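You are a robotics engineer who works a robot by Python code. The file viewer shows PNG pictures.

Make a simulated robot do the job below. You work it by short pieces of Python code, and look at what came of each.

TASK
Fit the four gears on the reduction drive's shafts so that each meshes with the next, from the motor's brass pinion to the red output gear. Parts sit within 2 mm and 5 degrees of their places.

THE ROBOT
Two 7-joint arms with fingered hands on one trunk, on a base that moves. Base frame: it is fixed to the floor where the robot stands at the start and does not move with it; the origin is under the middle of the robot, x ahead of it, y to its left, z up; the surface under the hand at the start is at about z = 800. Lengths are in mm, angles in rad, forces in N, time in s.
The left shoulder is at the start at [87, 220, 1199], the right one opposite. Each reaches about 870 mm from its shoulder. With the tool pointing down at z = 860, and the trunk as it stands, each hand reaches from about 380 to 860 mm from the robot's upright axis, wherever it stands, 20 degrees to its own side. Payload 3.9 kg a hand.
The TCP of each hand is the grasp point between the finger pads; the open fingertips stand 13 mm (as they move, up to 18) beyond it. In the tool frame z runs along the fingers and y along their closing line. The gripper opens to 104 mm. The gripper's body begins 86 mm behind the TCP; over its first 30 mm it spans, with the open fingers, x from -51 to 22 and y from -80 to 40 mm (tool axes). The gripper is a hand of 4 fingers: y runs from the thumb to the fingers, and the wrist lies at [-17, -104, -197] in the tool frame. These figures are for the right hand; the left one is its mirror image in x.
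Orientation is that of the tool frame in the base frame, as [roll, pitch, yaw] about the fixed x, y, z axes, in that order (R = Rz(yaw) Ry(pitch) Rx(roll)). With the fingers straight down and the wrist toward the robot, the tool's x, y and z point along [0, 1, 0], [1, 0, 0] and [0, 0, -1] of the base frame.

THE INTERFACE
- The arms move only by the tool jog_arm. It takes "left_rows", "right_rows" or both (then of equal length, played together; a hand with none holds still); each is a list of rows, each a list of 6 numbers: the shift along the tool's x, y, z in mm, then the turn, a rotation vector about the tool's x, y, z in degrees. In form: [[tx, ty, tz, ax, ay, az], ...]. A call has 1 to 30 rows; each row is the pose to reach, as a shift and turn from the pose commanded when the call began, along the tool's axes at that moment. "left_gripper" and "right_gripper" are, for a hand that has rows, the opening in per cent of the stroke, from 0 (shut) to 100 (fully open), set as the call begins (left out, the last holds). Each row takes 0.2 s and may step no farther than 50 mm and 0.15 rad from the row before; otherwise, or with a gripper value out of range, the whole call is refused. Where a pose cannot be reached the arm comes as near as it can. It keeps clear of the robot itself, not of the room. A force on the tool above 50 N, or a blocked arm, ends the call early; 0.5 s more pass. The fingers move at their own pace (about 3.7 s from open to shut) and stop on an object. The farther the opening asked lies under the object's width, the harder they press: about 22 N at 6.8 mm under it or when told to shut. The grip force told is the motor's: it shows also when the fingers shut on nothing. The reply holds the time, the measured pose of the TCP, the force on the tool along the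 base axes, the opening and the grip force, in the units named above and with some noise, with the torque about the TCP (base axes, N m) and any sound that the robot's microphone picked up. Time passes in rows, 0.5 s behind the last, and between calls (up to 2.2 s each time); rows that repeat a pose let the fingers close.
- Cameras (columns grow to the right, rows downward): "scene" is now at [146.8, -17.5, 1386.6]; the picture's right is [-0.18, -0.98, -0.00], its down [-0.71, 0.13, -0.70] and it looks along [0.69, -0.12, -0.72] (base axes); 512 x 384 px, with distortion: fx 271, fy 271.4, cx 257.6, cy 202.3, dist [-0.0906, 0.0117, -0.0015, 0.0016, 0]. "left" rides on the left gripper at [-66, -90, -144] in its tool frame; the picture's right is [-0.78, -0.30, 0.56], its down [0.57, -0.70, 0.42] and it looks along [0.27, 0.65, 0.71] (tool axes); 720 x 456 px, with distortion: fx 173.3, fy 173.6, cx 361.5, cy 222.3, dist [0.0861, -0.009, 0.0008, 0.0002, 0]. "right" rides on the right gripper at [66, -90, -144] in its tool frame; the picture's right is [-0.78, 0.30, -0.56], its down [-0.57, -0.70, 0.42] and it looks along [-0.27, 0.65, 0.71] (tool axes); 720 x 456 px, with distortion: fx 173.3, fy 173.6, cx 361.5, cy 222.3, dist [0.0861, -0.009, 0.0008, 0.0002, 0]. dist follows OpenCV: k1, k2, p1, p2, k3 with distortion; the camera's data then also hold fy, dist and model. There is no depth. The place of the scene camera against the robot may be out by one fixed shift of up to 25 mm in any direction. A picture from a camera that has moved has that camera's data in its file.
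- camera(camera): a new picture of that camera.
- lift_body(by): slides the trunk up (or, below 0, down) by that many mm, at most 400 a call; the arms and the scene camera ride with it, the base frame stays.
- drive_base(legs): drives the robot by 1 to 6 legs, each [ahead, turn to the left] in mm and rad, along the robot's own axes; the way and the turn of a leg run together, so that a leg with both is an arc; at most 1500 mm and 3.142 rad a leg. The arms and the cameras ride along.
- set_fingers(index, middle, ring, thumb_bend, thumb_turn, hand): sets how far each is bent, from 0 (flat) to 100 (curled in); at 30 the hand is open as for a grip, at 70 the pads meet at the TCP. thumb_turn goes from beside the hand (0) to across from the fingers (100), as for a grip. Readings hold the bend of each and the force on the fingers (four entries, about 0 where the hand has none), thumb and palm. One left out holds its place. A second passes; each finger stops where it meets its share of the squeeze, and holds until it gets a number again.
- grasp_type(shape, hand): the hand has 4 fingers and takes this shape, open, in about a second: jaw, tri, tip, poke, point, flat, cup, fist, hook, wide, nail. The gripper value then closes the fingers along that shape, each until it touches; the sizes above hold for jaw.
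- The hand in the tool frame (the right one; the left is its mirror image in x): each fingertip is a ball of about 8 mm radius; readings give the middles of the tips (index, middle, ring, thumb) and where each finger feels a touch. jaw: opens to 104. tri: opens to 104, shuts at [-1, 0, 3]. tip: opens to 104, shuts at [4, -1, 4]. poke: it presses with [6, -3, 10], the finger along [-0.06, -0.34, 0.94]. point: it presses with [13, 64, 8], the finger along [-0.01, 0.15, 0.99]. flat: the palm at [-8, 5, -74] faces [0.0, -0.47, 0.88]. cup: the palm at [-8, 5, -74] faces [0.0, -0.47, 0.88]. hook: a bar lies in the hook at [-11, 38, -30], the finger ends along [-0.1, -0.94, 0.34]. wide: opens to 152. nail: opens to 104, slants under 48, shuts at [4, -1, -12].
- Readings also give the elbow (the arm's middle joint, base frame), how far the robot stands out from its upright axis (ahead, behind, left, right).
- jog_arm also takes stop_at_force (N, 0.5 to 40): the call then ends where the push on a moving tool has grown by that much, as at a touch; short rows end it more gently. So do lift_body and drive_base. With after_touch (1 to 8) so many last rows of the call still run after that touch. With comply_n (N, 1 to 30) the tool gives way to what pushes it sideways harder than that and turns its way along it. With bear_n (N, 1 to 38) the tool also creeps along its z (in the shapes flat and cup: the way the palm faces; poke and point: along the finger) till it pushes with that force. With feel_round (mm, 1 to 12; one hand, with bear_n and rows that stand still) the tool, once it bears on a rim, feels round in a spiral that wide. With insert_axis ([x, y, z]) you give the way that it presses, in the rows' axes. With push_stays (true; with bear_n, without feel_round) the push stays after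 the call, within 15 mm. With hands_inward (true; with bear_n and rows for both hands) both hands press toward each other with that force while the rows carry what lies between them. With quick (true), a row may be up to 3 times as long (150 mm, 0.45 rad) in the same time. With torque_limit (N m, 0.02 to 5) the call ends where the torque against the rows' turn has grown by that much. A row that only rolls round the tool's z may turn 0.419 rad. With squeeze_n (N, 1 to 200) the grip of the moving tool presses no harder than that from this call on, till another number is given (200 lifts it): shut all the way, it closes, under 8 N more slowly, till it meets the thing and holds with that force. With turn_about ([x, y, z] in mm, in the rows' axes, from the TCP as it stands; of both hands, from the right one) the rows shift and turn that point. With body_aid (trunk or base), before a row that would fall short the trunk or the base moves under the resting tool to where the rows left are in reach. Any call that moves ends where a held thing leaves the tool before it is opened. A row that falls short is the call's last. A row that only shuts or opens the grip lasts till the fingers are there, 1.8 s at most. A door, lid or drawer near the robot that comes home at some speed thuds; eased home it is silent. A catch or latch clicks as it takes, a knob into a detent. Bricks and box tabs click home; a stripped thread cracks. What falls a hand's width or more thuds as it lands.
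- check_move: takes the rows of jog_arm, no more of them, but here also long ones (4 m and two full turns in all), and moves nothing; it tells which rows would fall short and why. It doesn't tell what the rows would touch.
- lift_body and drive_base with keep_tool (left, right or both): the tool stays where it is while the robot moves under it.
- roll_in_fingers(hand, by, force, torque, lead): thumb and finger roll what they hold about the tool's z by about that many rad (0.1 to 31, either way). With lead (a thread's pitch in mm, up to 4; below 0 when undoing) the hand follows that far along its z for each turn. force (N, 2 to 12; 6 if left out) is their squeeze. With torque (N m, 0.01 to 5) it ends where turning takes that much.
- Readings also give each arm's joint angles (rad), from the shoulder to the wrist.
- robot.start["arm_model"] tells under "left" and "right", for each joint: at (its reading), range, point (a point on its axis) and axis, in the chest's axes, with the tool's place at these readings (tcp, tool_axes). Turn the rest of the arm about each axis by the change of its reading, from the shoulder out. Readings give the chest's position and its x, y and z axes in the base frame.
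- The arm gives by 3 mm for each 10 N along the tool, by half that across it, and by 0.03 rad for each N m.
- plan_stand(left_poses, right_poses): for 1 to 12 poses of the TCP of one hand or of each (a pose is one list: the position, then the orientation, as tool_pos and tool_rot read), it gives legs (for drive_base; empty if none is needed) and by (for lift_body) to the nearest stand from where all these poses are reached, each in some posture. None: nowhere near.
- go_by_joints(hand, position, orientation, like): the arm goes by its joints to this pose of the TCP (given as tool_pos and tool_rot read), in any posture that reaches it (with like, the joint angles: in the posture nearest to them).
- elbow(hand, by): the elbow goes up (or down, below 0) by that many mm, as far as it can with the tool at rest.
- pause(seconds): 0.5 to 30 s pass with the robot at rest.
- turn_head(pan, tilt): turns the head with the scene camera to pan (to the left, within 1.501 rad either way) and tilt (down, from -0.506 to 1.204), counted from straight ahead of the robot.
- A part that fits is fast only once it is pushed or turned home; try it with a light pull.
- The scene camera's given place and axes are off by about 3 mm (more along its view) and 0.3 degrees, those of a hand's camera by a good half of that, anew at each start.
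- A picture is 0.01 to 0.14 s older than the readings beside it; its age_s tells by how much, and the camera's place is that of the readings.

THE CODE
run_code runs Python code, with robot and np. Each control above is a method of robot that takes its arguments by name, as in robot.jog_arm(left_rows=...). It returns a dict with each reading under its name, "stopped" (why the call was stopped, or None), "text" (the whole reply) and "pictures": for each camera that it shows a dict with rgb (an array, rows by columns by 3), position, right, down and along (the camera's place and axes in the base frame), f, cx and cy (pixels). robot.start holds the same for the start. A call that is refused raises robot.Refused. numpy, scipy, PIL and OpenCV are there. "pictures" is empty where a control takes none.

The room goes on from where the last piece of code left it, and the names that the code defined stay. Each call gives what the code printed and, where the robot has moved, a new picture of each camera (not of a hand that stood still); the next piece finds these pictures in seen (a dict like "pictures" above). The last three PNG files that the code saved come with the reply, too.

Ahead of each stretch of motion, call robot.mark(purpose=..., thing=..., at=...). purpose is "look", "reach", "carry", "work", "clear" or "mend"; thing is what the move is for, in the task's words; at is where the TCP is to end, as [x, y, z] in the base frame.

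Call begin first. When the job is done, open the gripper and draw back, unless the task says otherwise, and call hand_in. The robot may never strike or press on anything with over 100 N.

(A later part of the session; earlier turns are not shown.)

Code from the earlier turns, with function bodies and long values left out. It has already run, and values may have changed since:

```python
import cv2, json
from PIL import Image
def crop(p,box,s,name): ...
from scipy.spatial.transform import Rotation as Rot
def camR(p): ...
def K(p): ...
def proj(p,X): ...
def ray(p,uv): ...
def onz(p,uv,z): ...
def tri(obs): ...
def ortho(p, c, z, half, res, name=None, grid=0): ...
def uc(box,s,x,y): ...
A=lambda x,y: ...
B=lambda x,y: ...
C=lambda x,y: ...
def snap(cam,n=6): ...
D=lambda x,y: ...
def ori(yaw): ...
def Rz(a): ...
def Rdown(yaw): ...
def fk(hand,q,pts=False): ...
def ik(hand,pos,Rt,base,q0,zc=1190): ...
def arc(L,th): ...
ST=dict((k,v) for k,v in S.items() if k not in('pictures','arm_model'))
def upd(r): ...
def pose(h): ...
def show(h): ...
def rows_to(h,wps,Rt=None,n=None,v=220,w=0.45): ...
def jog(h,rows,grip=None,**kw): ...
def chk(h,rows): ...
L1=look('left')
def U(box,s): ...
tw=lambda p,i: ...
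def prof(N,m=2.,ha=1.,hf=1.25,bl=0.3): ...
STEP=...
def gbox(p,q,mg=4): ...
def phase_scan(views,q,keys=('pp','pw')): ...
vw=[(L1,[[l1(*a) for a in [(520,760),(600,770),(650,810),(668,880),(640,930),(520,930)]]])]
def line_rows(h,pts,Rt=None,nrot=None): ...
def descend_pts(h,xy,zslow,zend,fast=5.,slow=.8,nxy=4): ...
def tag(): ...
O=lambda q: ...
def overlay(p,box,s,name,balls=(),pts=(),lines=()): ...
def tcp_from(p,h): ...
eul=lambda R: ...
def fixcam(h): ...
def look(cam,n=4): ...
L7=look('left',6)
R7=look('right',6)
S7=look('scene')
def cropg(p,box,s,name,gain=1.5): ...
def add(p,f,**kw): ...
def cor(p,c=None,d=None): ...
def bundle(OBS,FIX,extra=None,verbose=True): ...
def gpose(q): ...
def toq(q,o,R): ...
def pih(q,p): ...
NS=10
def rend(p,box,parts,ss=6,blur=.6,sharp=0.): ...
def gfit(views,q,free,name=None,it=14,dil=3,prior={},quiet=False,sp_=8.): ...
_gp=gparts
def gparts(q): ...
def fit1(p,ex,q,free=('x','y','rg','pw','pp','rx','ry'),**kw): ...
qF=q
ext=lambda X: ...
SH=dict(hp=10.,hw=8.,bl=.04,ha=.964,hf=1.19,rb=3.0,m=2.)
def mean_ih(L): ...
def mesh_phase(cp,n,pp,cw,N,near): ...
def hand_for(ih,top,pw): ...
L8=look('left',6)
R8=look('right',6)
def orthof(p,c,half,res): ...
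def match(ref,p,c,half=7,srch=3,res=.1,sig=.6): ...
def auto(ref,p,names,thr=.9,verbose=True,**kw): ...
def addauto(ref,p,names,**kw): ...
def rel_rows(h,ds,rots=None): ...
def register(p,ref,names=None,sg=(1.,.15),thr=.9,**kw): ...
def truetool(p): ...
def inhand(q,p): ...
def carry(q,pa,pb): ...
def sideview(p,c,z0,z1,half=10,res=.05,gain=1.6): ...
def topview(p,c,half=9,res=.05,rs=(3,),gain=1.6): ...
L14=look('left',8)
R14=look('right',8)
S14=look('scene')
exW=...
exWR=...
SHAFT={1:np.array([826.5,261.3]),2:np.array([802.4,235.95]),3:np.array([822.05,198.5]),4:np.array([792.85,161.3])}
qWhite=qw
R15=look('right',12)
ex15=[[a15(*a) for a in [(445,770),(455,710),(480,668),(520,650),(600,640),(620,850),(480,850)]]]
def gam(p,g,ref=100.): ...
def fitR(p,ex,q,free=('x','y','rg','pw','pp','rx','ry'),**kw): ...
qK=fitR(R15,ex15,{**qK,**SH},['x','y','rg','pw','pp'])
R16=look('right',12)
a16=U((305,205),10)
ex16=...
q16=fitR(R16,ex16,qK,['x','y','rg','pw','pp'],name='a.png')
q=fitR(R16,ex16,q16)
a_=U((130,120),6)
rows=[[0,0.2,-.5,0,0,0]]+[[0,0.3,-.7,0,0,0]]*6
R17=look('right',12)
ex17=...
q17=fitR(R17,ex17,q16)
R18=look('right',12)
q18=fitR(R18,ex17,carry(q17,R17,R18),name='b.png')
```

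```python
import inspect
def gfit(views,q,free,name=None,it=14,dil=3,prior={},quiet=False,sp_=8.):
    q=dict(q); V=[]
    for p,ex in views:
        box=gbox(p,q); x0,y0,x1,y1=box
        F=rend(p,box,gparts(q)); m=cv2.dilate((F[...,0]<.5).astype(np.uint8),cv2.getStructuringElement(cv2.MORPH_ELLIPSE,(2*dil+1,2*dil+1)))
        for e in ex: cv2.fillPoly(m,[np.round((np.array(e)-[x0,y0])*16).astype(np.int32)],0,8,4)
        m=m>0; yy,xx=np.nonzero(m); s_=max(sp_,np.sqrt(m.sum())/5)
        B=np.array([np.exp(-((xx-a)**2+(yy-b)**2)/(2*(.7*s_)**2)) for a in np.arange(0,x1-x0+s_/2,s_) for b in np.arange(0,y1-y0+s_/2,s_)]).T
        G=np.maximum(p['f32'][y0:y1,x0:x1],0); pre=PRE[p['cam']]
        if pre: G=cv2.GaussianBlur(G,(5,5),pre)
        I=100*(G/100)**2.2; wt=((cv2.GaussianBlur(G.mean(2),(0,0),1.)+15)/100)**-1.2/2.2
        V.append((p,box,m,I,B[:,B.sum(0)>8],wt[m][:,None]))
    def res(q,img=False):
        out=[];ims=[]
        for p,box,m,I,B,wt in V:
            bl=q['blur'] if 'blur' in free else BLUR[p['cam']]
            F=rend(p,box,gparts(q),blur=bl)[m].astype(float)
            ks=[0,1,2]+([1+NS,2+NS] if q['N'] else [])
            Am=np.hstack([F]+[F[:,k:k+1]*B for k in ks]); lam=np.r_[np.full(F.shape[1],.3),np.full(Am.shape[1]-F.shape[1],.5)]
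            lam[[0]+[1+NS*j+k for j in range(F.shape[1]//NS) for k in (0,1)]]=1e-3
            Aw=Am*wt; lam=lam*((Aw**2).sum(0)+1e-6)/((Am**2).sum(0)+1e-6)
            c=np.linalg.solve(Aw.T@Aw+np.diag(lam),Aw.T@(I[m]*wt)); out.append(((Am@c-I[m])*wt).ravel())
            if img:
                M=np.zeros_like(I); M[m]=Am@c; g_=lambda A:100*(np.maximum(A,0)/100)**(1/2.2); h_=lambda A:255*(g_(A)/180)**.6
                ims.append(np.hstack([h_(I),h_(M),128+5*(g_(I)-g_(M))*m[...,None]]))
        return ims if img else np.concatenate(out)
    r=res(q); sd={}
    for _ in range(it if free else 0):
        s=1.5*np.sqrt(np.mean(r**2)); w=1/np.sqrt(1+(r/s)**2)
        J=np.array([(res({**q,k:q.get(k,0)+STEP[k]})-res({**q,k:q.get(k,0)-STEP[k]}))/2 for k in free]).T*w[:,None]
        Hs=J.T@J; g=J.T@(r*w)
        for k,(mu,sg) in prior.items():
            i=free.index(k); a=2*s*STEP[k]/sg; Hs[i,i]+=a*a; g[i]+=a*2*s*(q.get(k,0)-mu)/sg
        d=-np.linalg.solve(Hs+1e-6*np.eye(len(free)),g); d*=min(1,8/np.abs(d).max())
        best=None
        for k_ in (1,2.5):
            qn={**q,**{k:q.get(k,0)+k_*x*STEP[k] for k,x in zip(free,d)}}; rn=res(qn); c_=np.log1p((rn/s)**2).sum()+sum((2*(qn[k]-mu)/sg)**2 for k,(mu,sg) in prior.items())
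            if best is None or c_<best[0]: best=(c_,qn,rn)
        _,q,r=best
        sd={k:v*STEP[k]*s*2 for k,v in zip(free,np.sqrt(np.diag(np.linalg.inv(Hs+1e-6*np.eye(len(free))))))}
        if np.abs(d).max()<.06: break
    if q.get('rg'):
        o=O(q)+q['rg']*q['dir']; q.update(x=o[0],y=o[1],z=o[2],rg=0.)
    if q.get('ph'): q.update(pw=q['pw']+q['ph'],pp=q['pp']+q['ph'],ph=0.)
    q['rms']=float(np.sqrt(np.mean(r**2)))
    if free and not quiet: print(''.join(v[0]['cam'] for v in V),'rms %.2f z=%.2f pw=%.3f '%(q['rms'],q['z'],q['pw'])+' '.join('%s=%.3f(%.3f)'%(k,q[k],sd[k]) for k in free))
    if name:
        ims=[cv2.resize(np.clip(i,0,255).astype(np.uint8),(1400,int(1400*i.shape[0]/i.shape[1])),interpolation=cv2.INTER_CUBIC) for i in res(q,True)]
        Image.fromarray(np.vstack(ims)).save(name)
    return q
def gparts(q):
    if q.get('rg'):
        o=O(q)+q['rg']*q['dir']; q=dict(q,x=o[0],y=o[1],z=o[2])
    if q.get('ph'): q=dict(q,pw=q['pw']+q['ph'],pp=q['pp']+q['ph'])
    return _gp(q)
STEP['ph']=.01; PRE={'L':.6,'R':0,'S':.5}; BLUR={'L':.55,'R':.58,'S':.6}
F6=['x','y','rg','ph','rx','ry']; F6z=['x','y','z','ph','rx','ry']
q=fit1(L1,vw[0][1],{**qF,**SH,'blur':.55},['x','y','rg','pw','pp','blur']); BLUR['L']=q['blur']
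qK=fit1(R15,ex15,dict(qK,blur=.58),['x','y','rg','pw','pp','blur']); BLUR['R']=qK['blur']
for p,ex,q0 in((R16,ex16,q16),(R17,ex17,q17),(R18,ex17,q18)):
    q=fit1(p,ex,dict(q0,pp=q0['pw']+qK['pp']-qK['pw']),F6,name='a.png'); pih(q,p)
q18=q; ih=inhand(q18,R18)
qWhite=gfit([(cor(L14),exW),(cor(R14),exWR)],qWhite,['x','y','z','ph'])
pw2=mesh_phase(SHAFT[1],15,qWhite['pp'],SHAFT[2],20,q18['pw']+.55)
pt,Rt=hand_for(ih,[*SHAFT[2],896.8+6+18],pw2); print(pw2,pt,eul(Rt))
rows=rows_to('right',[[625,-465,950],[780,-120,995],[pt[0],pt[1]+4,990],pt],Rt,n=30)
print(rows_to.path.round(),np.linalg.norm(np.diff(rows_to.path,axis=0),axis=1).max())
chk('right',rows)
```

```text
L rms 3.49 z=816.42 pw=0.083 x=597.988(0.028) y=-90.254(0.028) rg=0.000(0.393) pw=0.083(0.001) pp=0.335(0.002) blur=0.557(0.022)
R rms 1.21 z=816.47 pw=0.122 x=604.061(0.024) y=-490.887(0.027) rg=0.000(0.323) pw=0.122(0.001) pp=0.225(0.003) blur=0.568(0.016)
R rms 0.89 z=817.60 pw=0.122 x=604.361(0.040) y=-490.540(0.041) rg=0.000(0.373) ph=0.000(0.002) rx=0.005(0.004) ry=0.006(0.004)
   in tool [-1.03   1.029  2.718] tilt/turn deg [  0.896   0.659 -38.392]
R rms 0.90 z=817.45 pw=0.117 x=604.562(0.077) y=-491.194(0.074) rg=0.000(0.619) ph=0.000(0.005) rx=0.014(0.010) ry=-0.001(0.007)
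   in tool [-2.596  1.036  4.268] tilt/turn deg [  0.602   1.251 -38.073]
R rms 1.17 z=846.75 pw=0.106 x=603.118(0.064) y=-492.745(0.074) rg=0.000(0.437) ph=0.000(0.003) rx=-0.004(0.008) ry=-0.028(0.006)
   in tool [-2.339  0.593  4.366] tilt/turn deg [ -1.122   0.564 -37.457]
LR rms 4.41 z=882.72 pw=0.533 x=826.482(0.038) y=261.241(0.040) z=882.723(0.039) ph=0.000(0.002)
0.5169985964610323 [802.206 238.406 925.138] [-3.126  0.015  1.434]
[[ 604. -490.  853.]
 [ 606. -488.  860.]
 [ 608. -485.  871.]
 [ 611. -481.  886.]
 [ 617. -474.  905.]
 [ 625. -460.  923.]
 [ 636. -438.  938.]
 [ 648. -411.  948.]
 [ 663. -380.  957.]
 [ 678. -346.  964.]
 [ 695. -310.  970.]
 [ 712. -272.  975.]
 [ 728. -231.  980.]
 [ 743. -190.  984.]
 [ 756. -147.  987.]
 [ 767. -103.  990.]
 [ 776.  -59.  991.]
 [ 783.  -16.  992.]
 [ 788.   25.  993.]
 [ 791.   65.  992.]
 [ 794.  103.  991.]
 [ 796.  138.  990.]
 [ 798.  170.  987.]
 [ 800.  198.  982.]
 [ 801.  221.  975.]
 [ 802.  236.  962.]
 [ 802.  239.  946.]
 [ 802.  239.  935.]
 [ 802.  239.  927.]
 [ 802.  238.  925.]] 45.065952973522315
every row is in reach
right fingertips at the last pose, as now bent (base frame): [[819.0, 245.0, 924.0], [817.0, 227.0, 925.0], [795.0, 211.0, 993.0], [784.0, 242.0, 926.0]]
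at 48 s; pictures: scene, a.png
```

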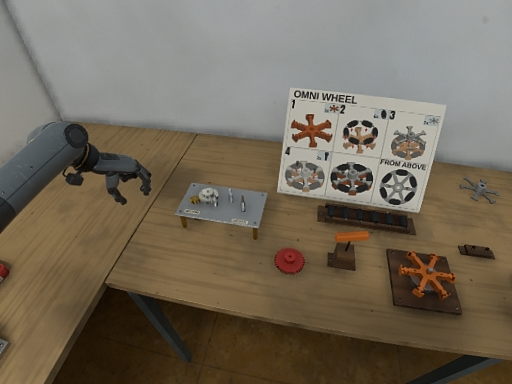

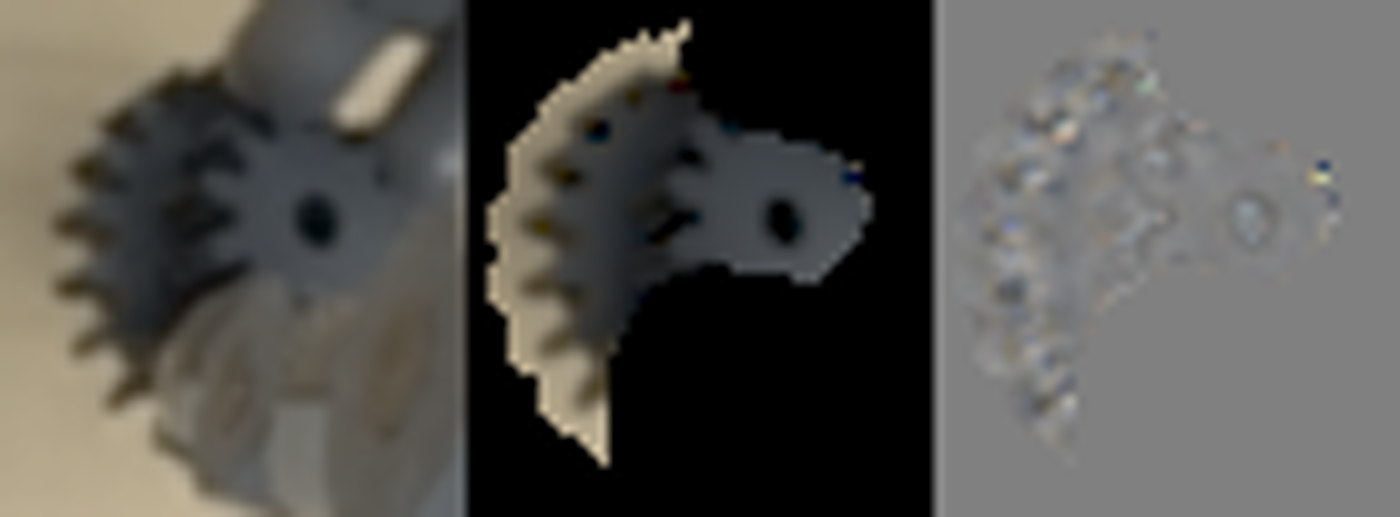

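```python
r=jog('right',rows); show('right')
R19=look('right',12); L19=look('left',10)
cropg(R19,(230,170,430,370),6,'a.png',1.8)
cropg(L19,(360,50,480,190),8,'b.png',1.8)
```

```text
stopped: stopped in row 13 (right hand): the held thing left the tool; the commanded pose is now the measured one | t 50.7
  tool_pos [725.4, -233.9, 980.4]
  tool_rot [3.139, 0.008, 1.178]
  wrist_force [0.8, -0.1, 0.3]
  moment [-0.03, 0.02, 0.0]
  grip_width 4.5
  gripper_force 0.1
  bend [70.0, 70.0, 96.0, 67.0, 100.0]
  finger forces [0.0, 0.1, 0.1, 0.0, 0.1, 0.0]
  fingertips [[6.9, 7.7, 4.8], [-11.1, 7.8, 3.9], [-29.5, -7.2, -55.3], [-1.0, -10.8, 2.2]]
  joint angles [-0.188, 0.808, 0.195, 2.421, 0.379, -1.775, 0.983]
  right joints allow a turn about the tool's z of [0.349, -4.363]
  stopped in row 13 (right hand) the held thing left the tool; the commanded pose is now the measured one
  chest [186.9, 31.5, 1191.0]
at 51 s; pictures: scene, right, a.png, b.png
```

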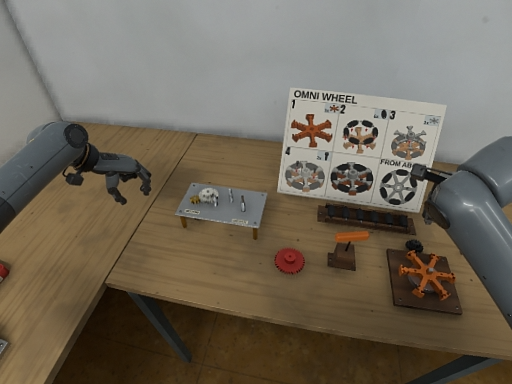

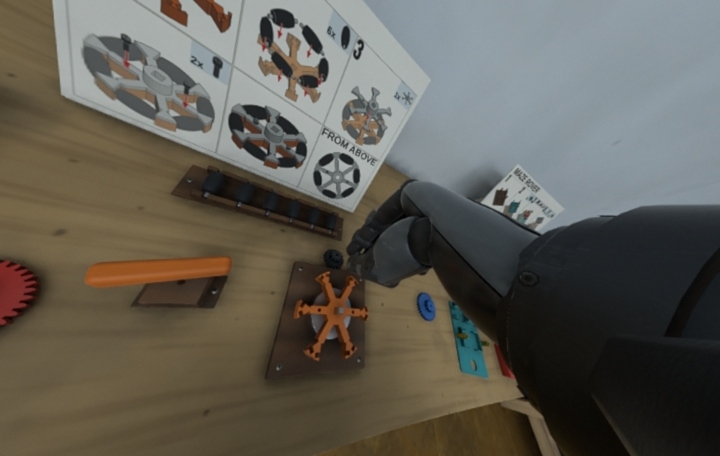

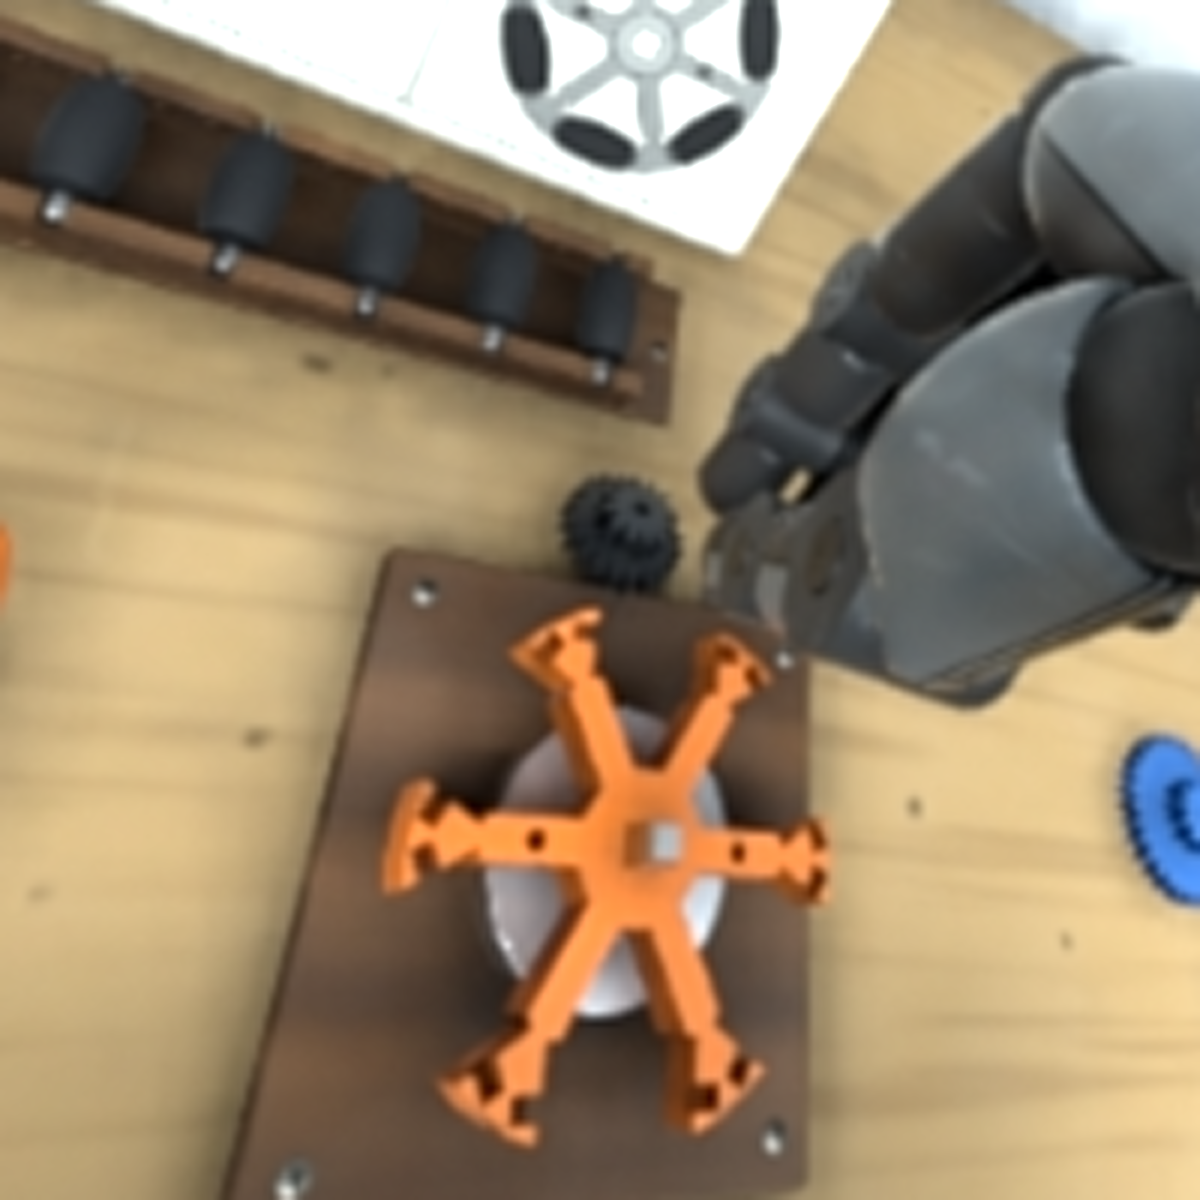

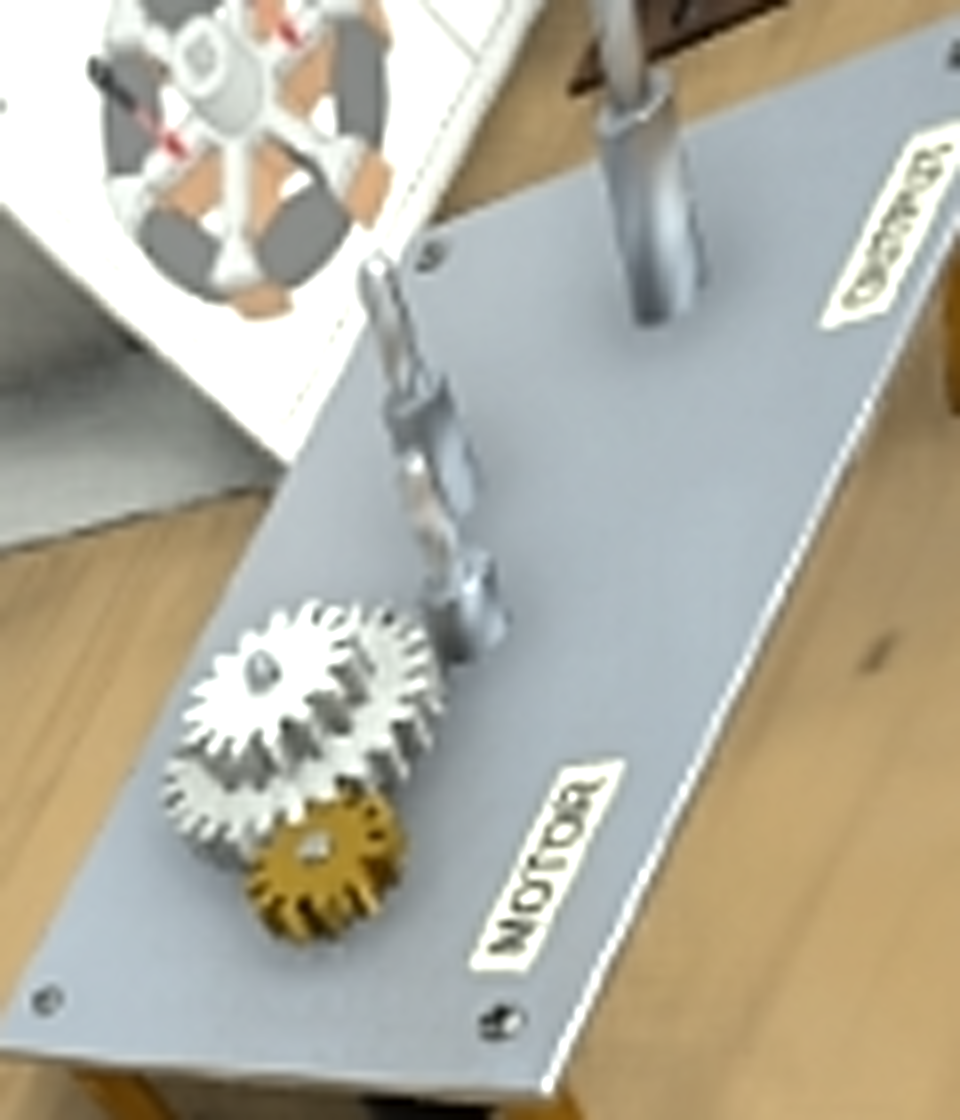

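```python
print(r['text'][-900:])
S19=look('scene',8)
a=S14['f32'][190:330,310:500]; b=S19['f32'][190:330,310:500]
crop(np.clip(np.hstack([a*1.5,b*1.5]),0,255).astype(np.uint8),(0,0,380,140),4,'b.png')
a19=U((230,170),6)
o=onz(cor(R19),a19(640,510),818); print(o)
q=dict(qK,x=o[0],y=o[1],z=818); q=phase_scan([(cor(R19),[])],q)
q19=fit1(R19,[],q,['x','y','rg','pw','pp','rx','ry'],name='c.png')
Image.fromarray(np.hstack([ortho(cor(R19),(770,-290),z,(110,90),.25,None,20) for z in (812,840)])).save('a.png')
```

```text
1.178]
right_wrist_force: [0.8, -0.1, 0.3]
right_moment: [-0.03, 0.02, 0.0]
right_grip_width: 4.5
right_gripper_force: 0.1
right_shape: tri
right_bend: [70.0, 70.0, 96.0, 67.0, 100.0]
right_finger forces: [0.0, 0.1, 0.1, 0.0, 0.1, 0.0]
right_fingertips: [[6.9, 7.7, 4.8], [-11.1, 7.8, 3.9], [-29.5, -7.2, -55.3], [-1.0, -10.8, 2.2]]
right_joint angles: [-0.188, 0.808, 0.195, 2.421, 0.379, -1.775, 0.983]
right_elbow: [369.6, -369.5, 995.4]
right joints allow a turn about the tool's z of: [0.349, -4.363]
trunk travel left (down, up): [-643.0, 297.0]
robot x, y, heading: [185.4, 31.0, 0.32]
stands out: [745.0, 242.0, 465.0, 515.0]
chest position: [186.9, 31.5, 1191.0]
chest axes: [[0.9481, 0.3179, -0.0013], [-0.3179, 0.9481, -0.0004], [0.0011, 0.0008, 1.0]]
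head pan, tilt: [-0.178, 0.799]
stopped in row 13 (right hand): the held thing left the tool; the commanded pose is now the measured one
[ 786.047 -289.834  818.   ]
R rms 1.44 z=818.70 pw=0.001 x=786.281(0.106) y=-289.946(0.098) rg=0.000(1.049) pw=0.001(0.007) pp=0.096(0.011) rx=0.030(0.008) ry=0.317(0.009)
at 51 s; pictures: b.png, c.png, a.png
```

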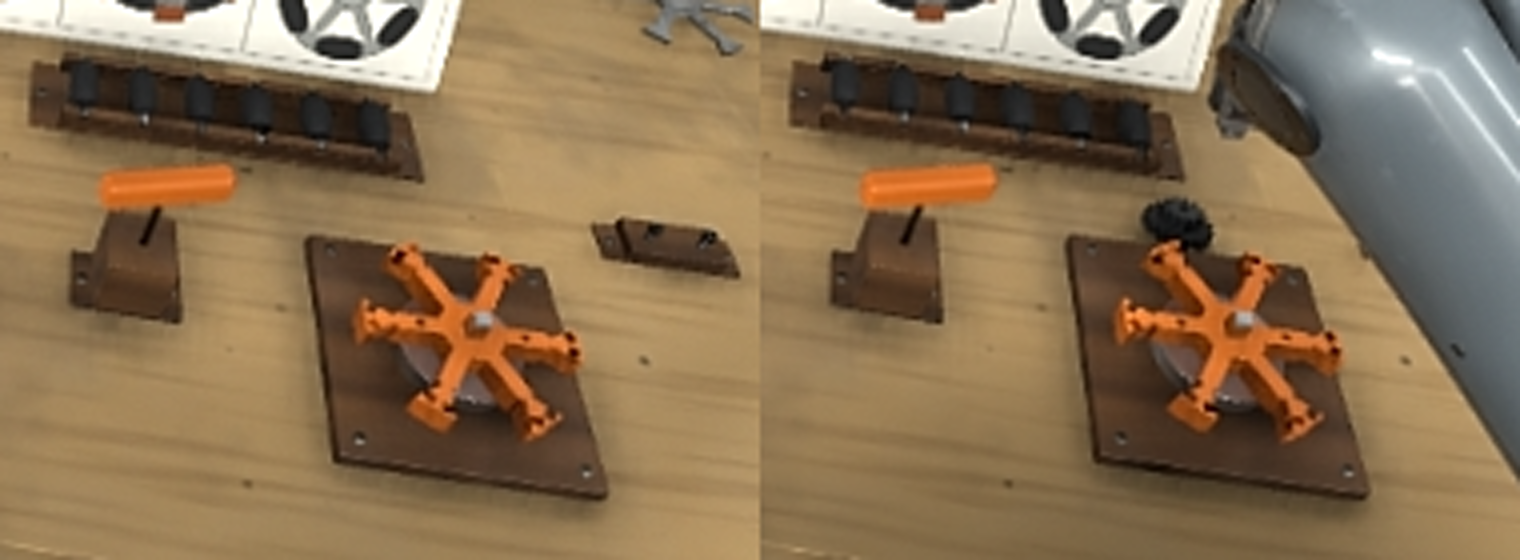

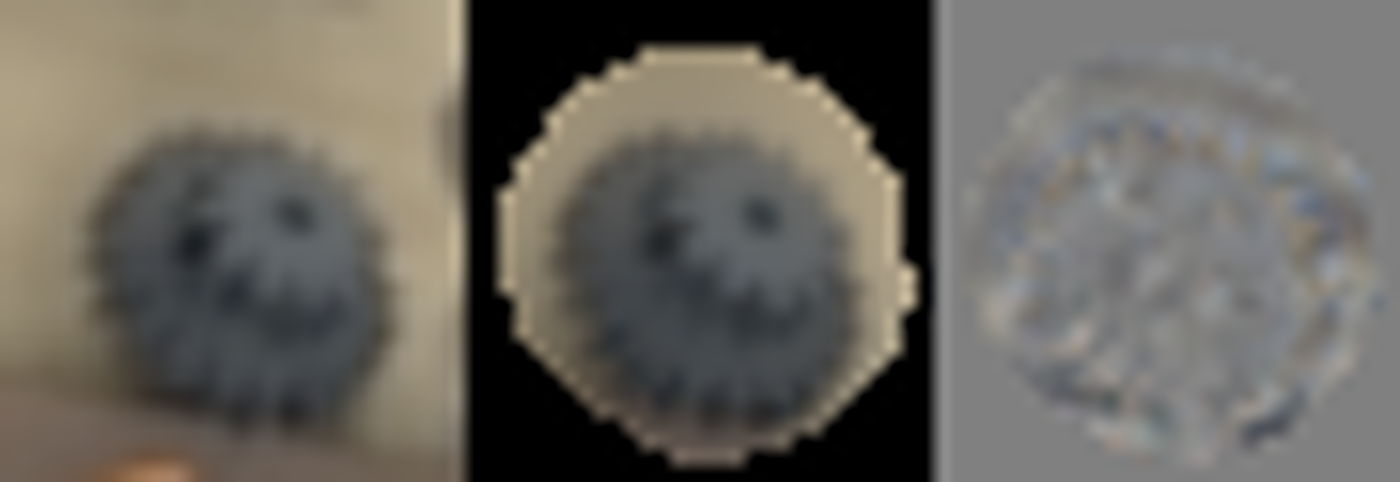

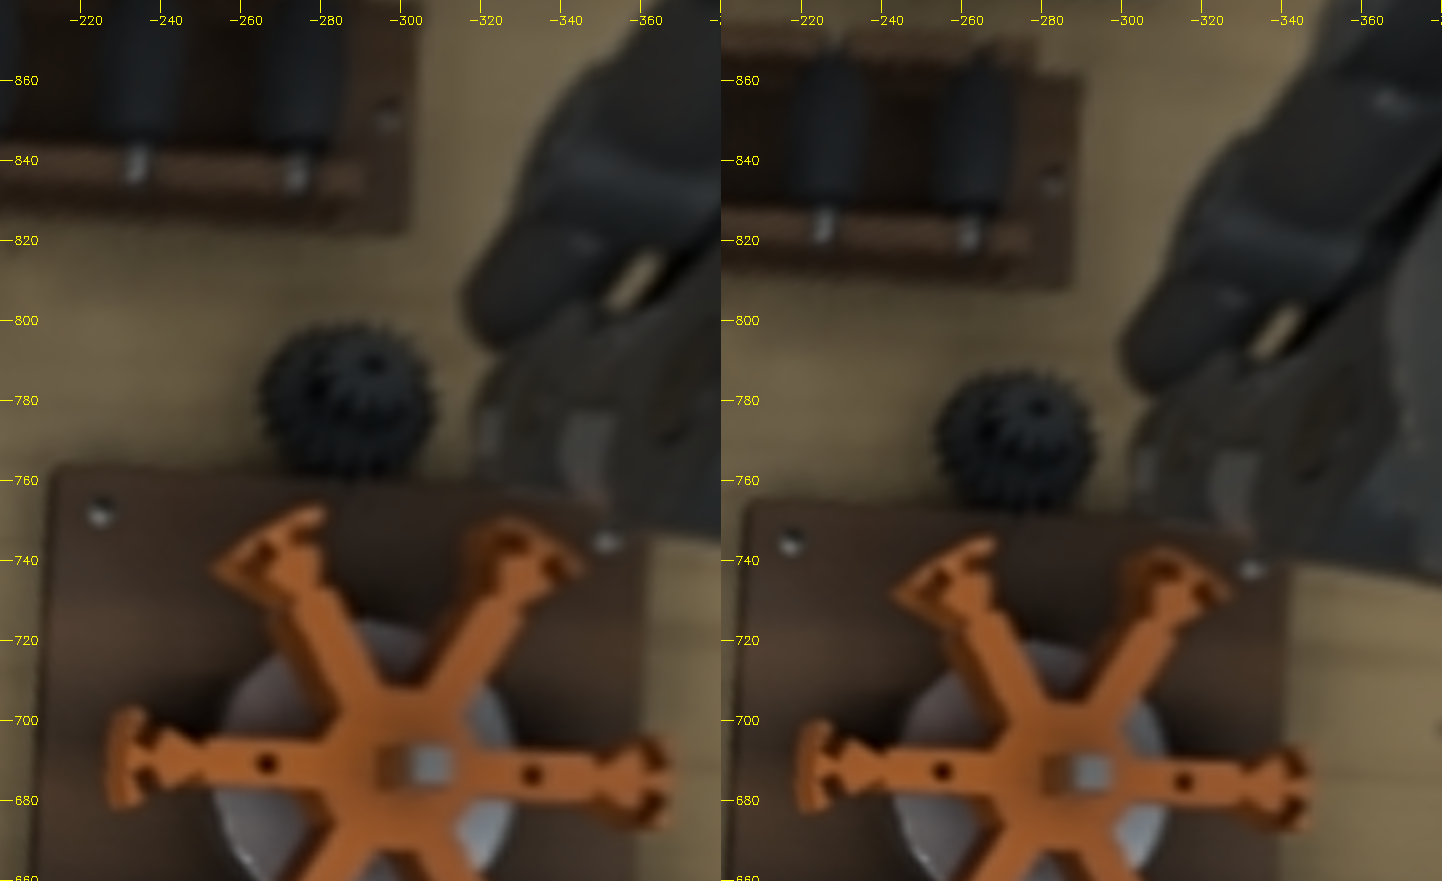

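```python
def toolview(p,tcp,Rt,x=0,yr=(-70,70),zr=(-90,35),res=.2,tips=None):
    p=cor(p); ys=np.arange(*yr,res); zs=np.arange(*zr,res)
    G=tcp+x*Rt[:,0]+ys[None,:,None]*Rt[:,1]+zs[:,None,None]*Rt[:,2]
    m=proj(p,G).astype(np.float32); o=(255*(np.clip(cv2.remap(p['f32'],m[...,0],m[...,1],cv2.INTER_CUBIC),0,200)/200)**.6).astype(np.uint8)
    for y in range(yr[0],yr[1],10):
        for z in range(zr[0],zr[1],10): cv2.circle(o,(int((y-yr[0])/res),int((z-zr[0])/res)),2 if (y or z) else 5,(255,255,0),-1)
    if tips is not None:
        for t in tips: cv2.circle(o,(int((t[1]-yr[0])/res),int((t[2]-zr[0])/res)),int(8/res),(0,255,0),1)
    d=Rt.T@(tcp-p['position']); d/=np.linalg.norm(d); cv2.putText(o,'x=%d d=%s'%(x,d.round(2)),(5,15),0,.5,(255,0,0),1)
    return o
t5=truetool(L7); t8=truetool(L8); t14=truetool(L14)
Image.fromarray(np.vstack([np.hstack([toolview(R7,*t5,1,tips=[L7['tips'][3]]),toolview(R7,*t5,-8,tips=[L7['tips'][0]])]),np.hstack([toolview(R7,*t5,32,tips=[L7['tips'][2]]),toolview(R8,*t8,32,tips=[L7['tips'][2]])])])).save('a.png')
cropg(S19,(60,130,170,215),12,'b.png',2)
cropg(S7,(160,100,230,185),12,'c.png',2)
print(proj(cor(S19),np.array([t14[0]+t14[1]@t for t in L14['tips']])),proj(cor(S7),np.array([t5[0]+t5[1]@t for t in L7['tips']])))
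```

```text
[[146.379 192.532]
 [143.163 188.636]
 [119.784 174.263]
 [123.518 201.017]] [[205.258 153.598]
 [198.047 151.829]
 [181.564 130.672]
 [195.005 160.977]]
at 51 s; pictures: a.png, b.png, c.png
```

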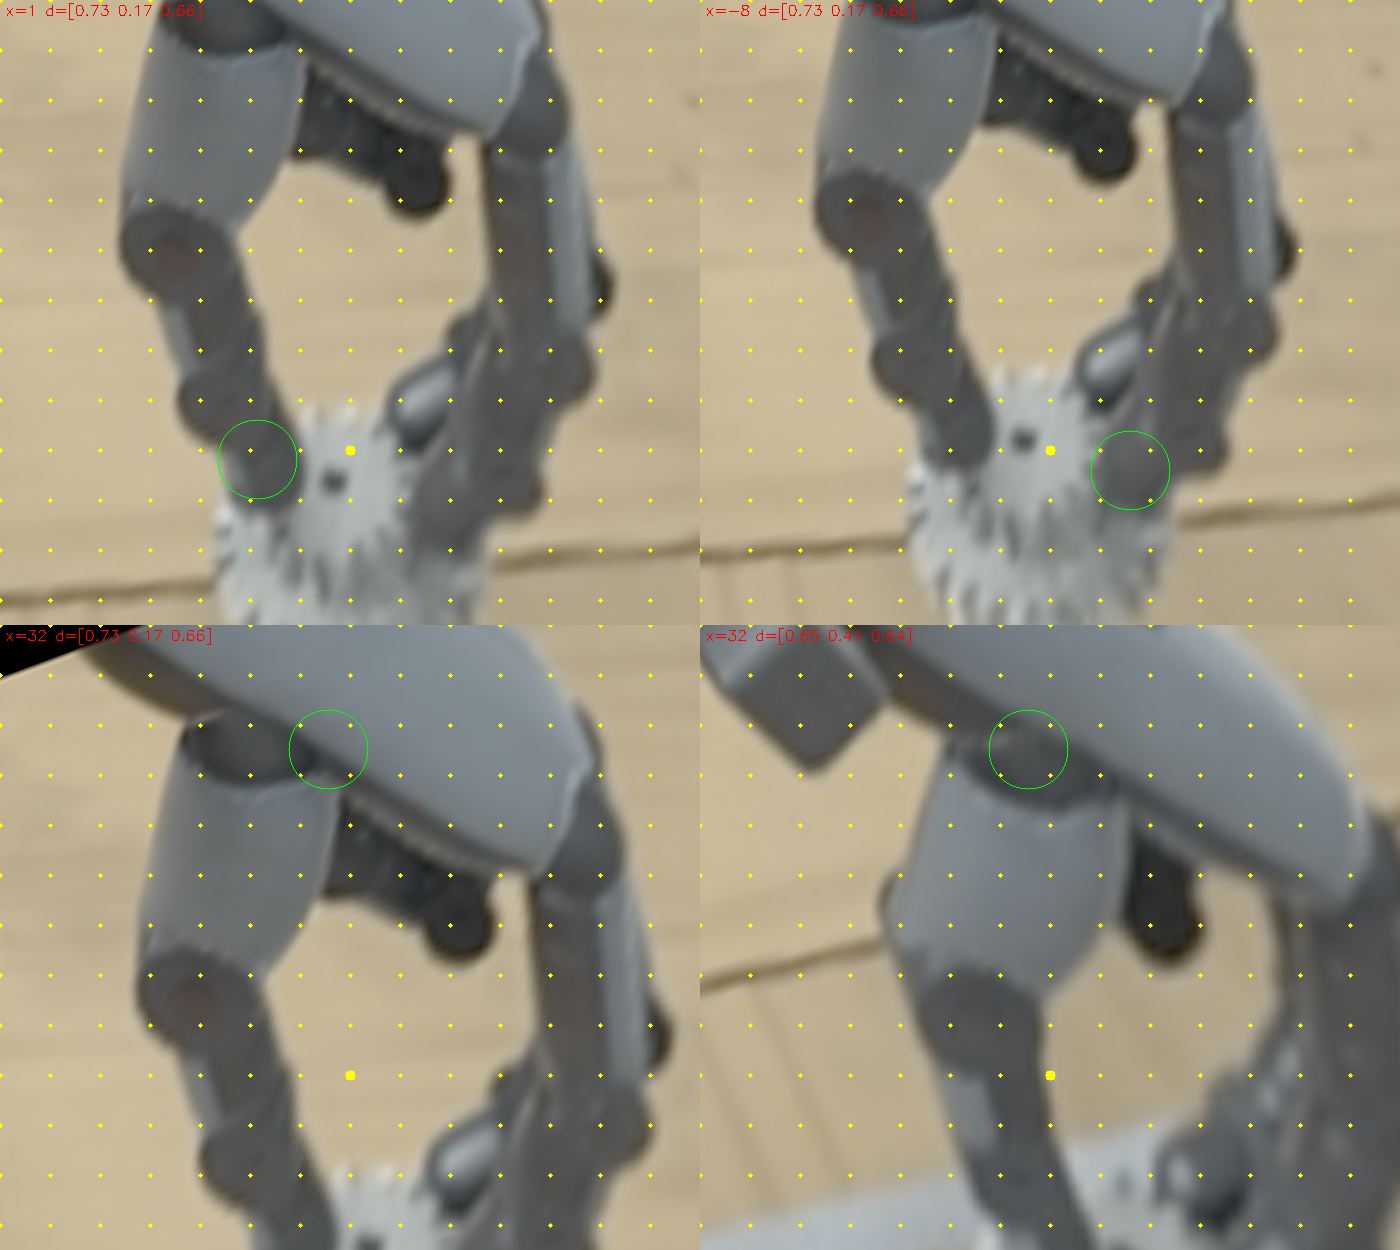

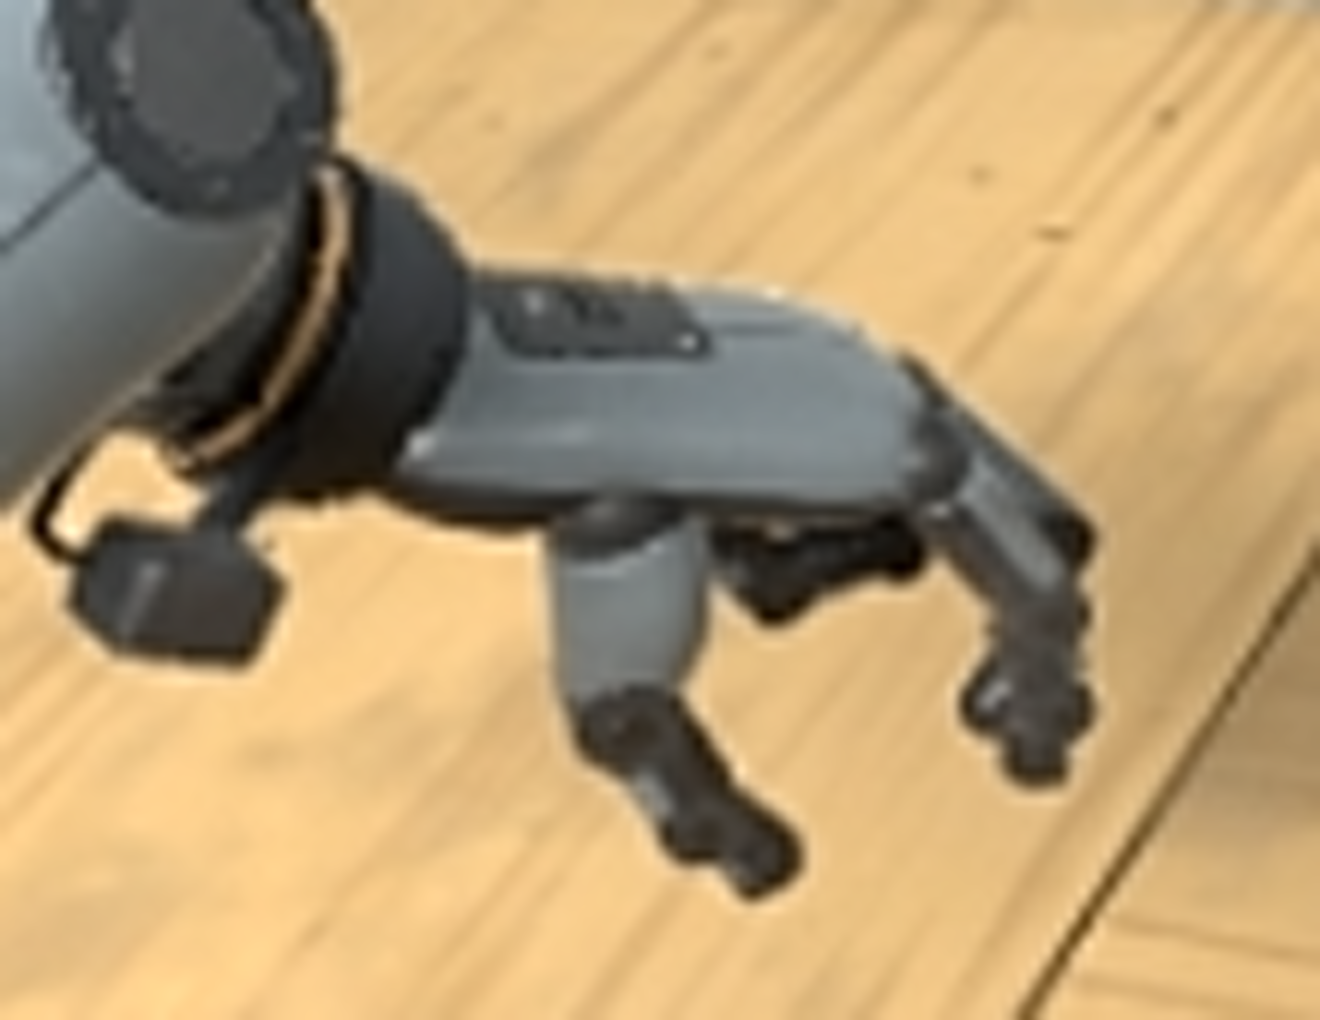

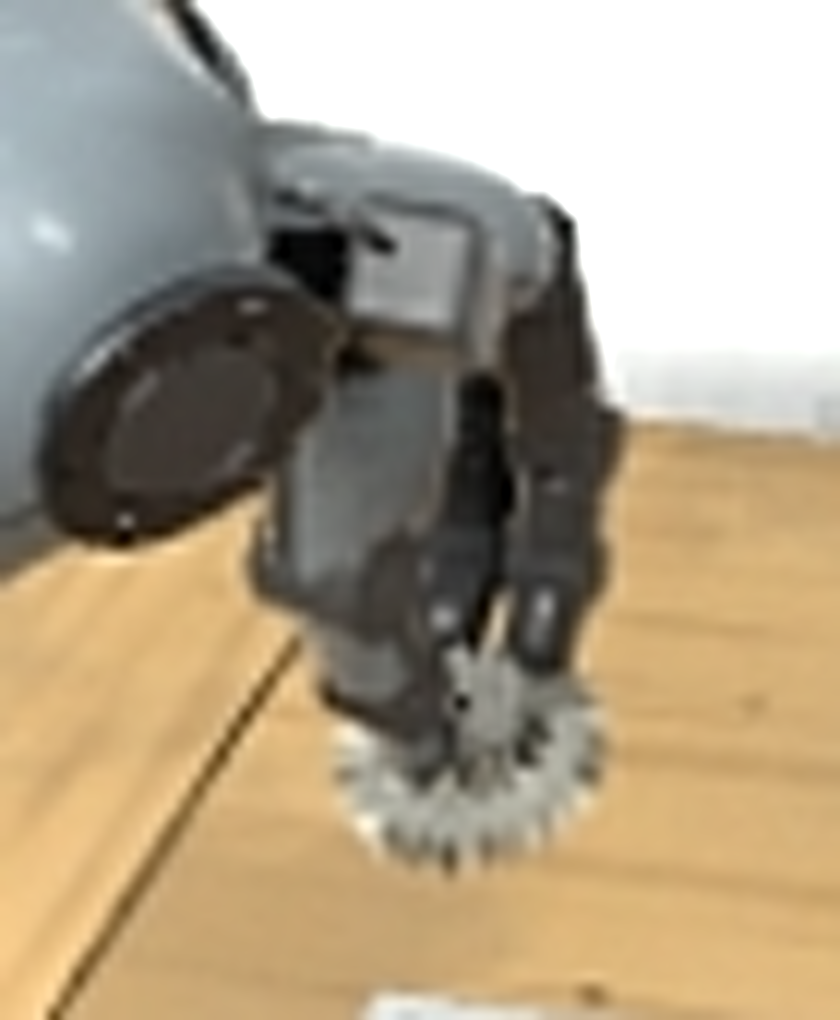

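```python
zt=800+21.5*np.sin(.317)+18*np.cos(.317)
o=onz(cor(R19),proj(cor(R19),O(q19)),zt); print(o)
qs=fit1(S19,[],dict(q19,x=o[0],y=o[1],z=zt),['x','y'])
qL=dict(q19,x=o[0],y=o[1],z=zt)
def rimgrip(q,psi,depth=2.5,dip=2.5,c=(-1.,.3,4.)):
    o,Rg=gpose(q); T=Rot.from_rotvec([q['rx'],q['ry'],0]).as_matrix()
    Rt=T@Rdown(psi)@Rot.from_euler('x',-dip,degrees=True).as_matrix()
    return o-(10+depth)*T[:,2]-Rt@np.array(c),Rt,T[:,2]
pg,Rt,nrm=rimgrip(qL,np.radians(81)); print(pg,eul(Rt))
rows=rows_to('right',[pg+nrm*110,pg+nrm*50],Rt,n=24)
print(np.degrees(.15),np.linalg.norm(np.diff(np.array(rows)[:,3:],axis=0),axis=1).max())
chk('right',rows)
base=(185.5,30.5,.323); q_=np.array(ST['right_joint angles']); p0,R0_=pose('right')
for rw in rows[2::3]:
    q_,e,el=ik('right',p0+R0_@np.array(rw[:3]),R0_@Rot.from_rotvec(np.radians(rw[3:])).as_matrix(),base,q_); print(q_,round(e,1),el)
print(ik('right',pg,Rt,base,q_))
for nm,a,b in (('pin6',a19(600,370),U((310-190,190),4)(1137,158)),('pin5',a19(493,337),U((310-190,190),4)(1081,143))):
    print(nm,tri([(cor(R19),a),(cor(S19),b)]))
```

```text
[ 784.303 -287.433  823.805]
S rms 8.05 z=823.81 pw=0.001 x=783.644(0.499) y=-286.044(0.445)
[ 780.635 -287.497  816.04 ] [ 3.118 -0.318  2.981]
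8.594366926962348 6.809540886584897
every row is in reach
right fingertips at the last pose, as now bent (base frame): [[789.0, -284.0, 862.0], [806.0, -288.0, 857.0], [840.0, -306.0, 906.0], [795.0, -297.0, 861.0]]
[-0.197  0.803  0.229  2.402  0.432 -1.726  0.91 ] 0.0 [ 366.819 -368.489  993.76 ]
[-0.215  0.79   0.319  2.333  0.593 -1.601  0.685] 0.0 [ 361.094 -369.418  993.477]
[-0.181  0.795  0.41   2.177  0.862 -1.502  0.325] 0.0 [ 370.18 -369.52  995.67]
[-0.061  0.829  0.443  1.914  1.153 -1.518 -0.113] 0.0 [ 403.208 -366.094 1003.106]
[ 0.118  0.871  0.393  1.581  1.351 -1.635 -0.54 ] 0.0 [ 449.343 -355.768 1017.419]
[ 0.261  0.886  0.306  1.321  1.438 -1.766 -0.87 ] 0.0 [ 482.803 -342.315 1029.536]
[ 0.358  0.887  0.23   1.156  1.462 -1.858 -1.08 ] 0.0 [ 503.834 -330.826 1038.088]
[ 0.395  0.887  0.198  1.095  1.464 -1.89  -1.156] 0.0 [ 511.677 -325.965 1041.634]
(array([ 0.328,  0.842,  0.184,  1.092,  1.44 , -1.823, -1.217]), np.float64(0.0005974924105444864), array([ 497.385, -324.229, 1024.225]))
pin6 (array([ 844.787, -279.311,  798.307]), [array([-0.237, -0.135]), array([0.229, 0.064])])
pin5 (array([ 838.044, -233.012,  814.957]), [array([-0.231, -0.205]), array([0.21 , 0.112])])
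at 51 s; pictures: scene
```

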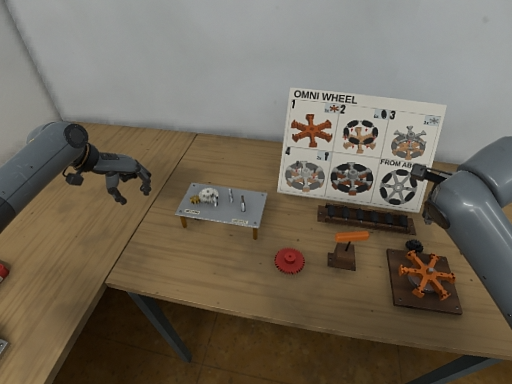

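```python
robot.mark(purpose='mend',thing='black gear',at=[float(x) for x in pg])
r=jog('right',rows,grip=52); show('right')
R20=look('right',12); S20=look('scene',6)
cropg(R20,(260,180,420,340),7,'a.png',1.8)
cropg(S20,(370,180,490,300),8,'b.png',1.8)
```

```text
stopped: None | t 56.6
  tool_pos [796.1, -291.3, 863.3]
  tool_rot [3.119, -0.315, 2.98]
  wrist_force [-0.2, -0.4, 1.1]
  moment [0.0, -0.01, 0.02]
  grip_width 52.9
  gripper_force 0.0
  bend [49.0, 49.0, 95.0, 50.0, 100.0]
  finger forces [0.0, 0.1, 0.1, 0.0, 0.0, 0.0]
  fingertips [[10.1, 34.4, 3.9], [-11.0, 34.4, 4.1], [-29.8, -6.2, -53.5], [0.3, -36.5, 2.5]]
  joint angles [0.372, 0.958, 0.099, 1.103, 1.58, -1.82, -1.154]
  right joints allow a turn about the tool's z of [4.189, -0.349]
  chest [185.5, 29.5, 1191.4]
at 57 s; pictures: scene, right, a.png, b.png
```

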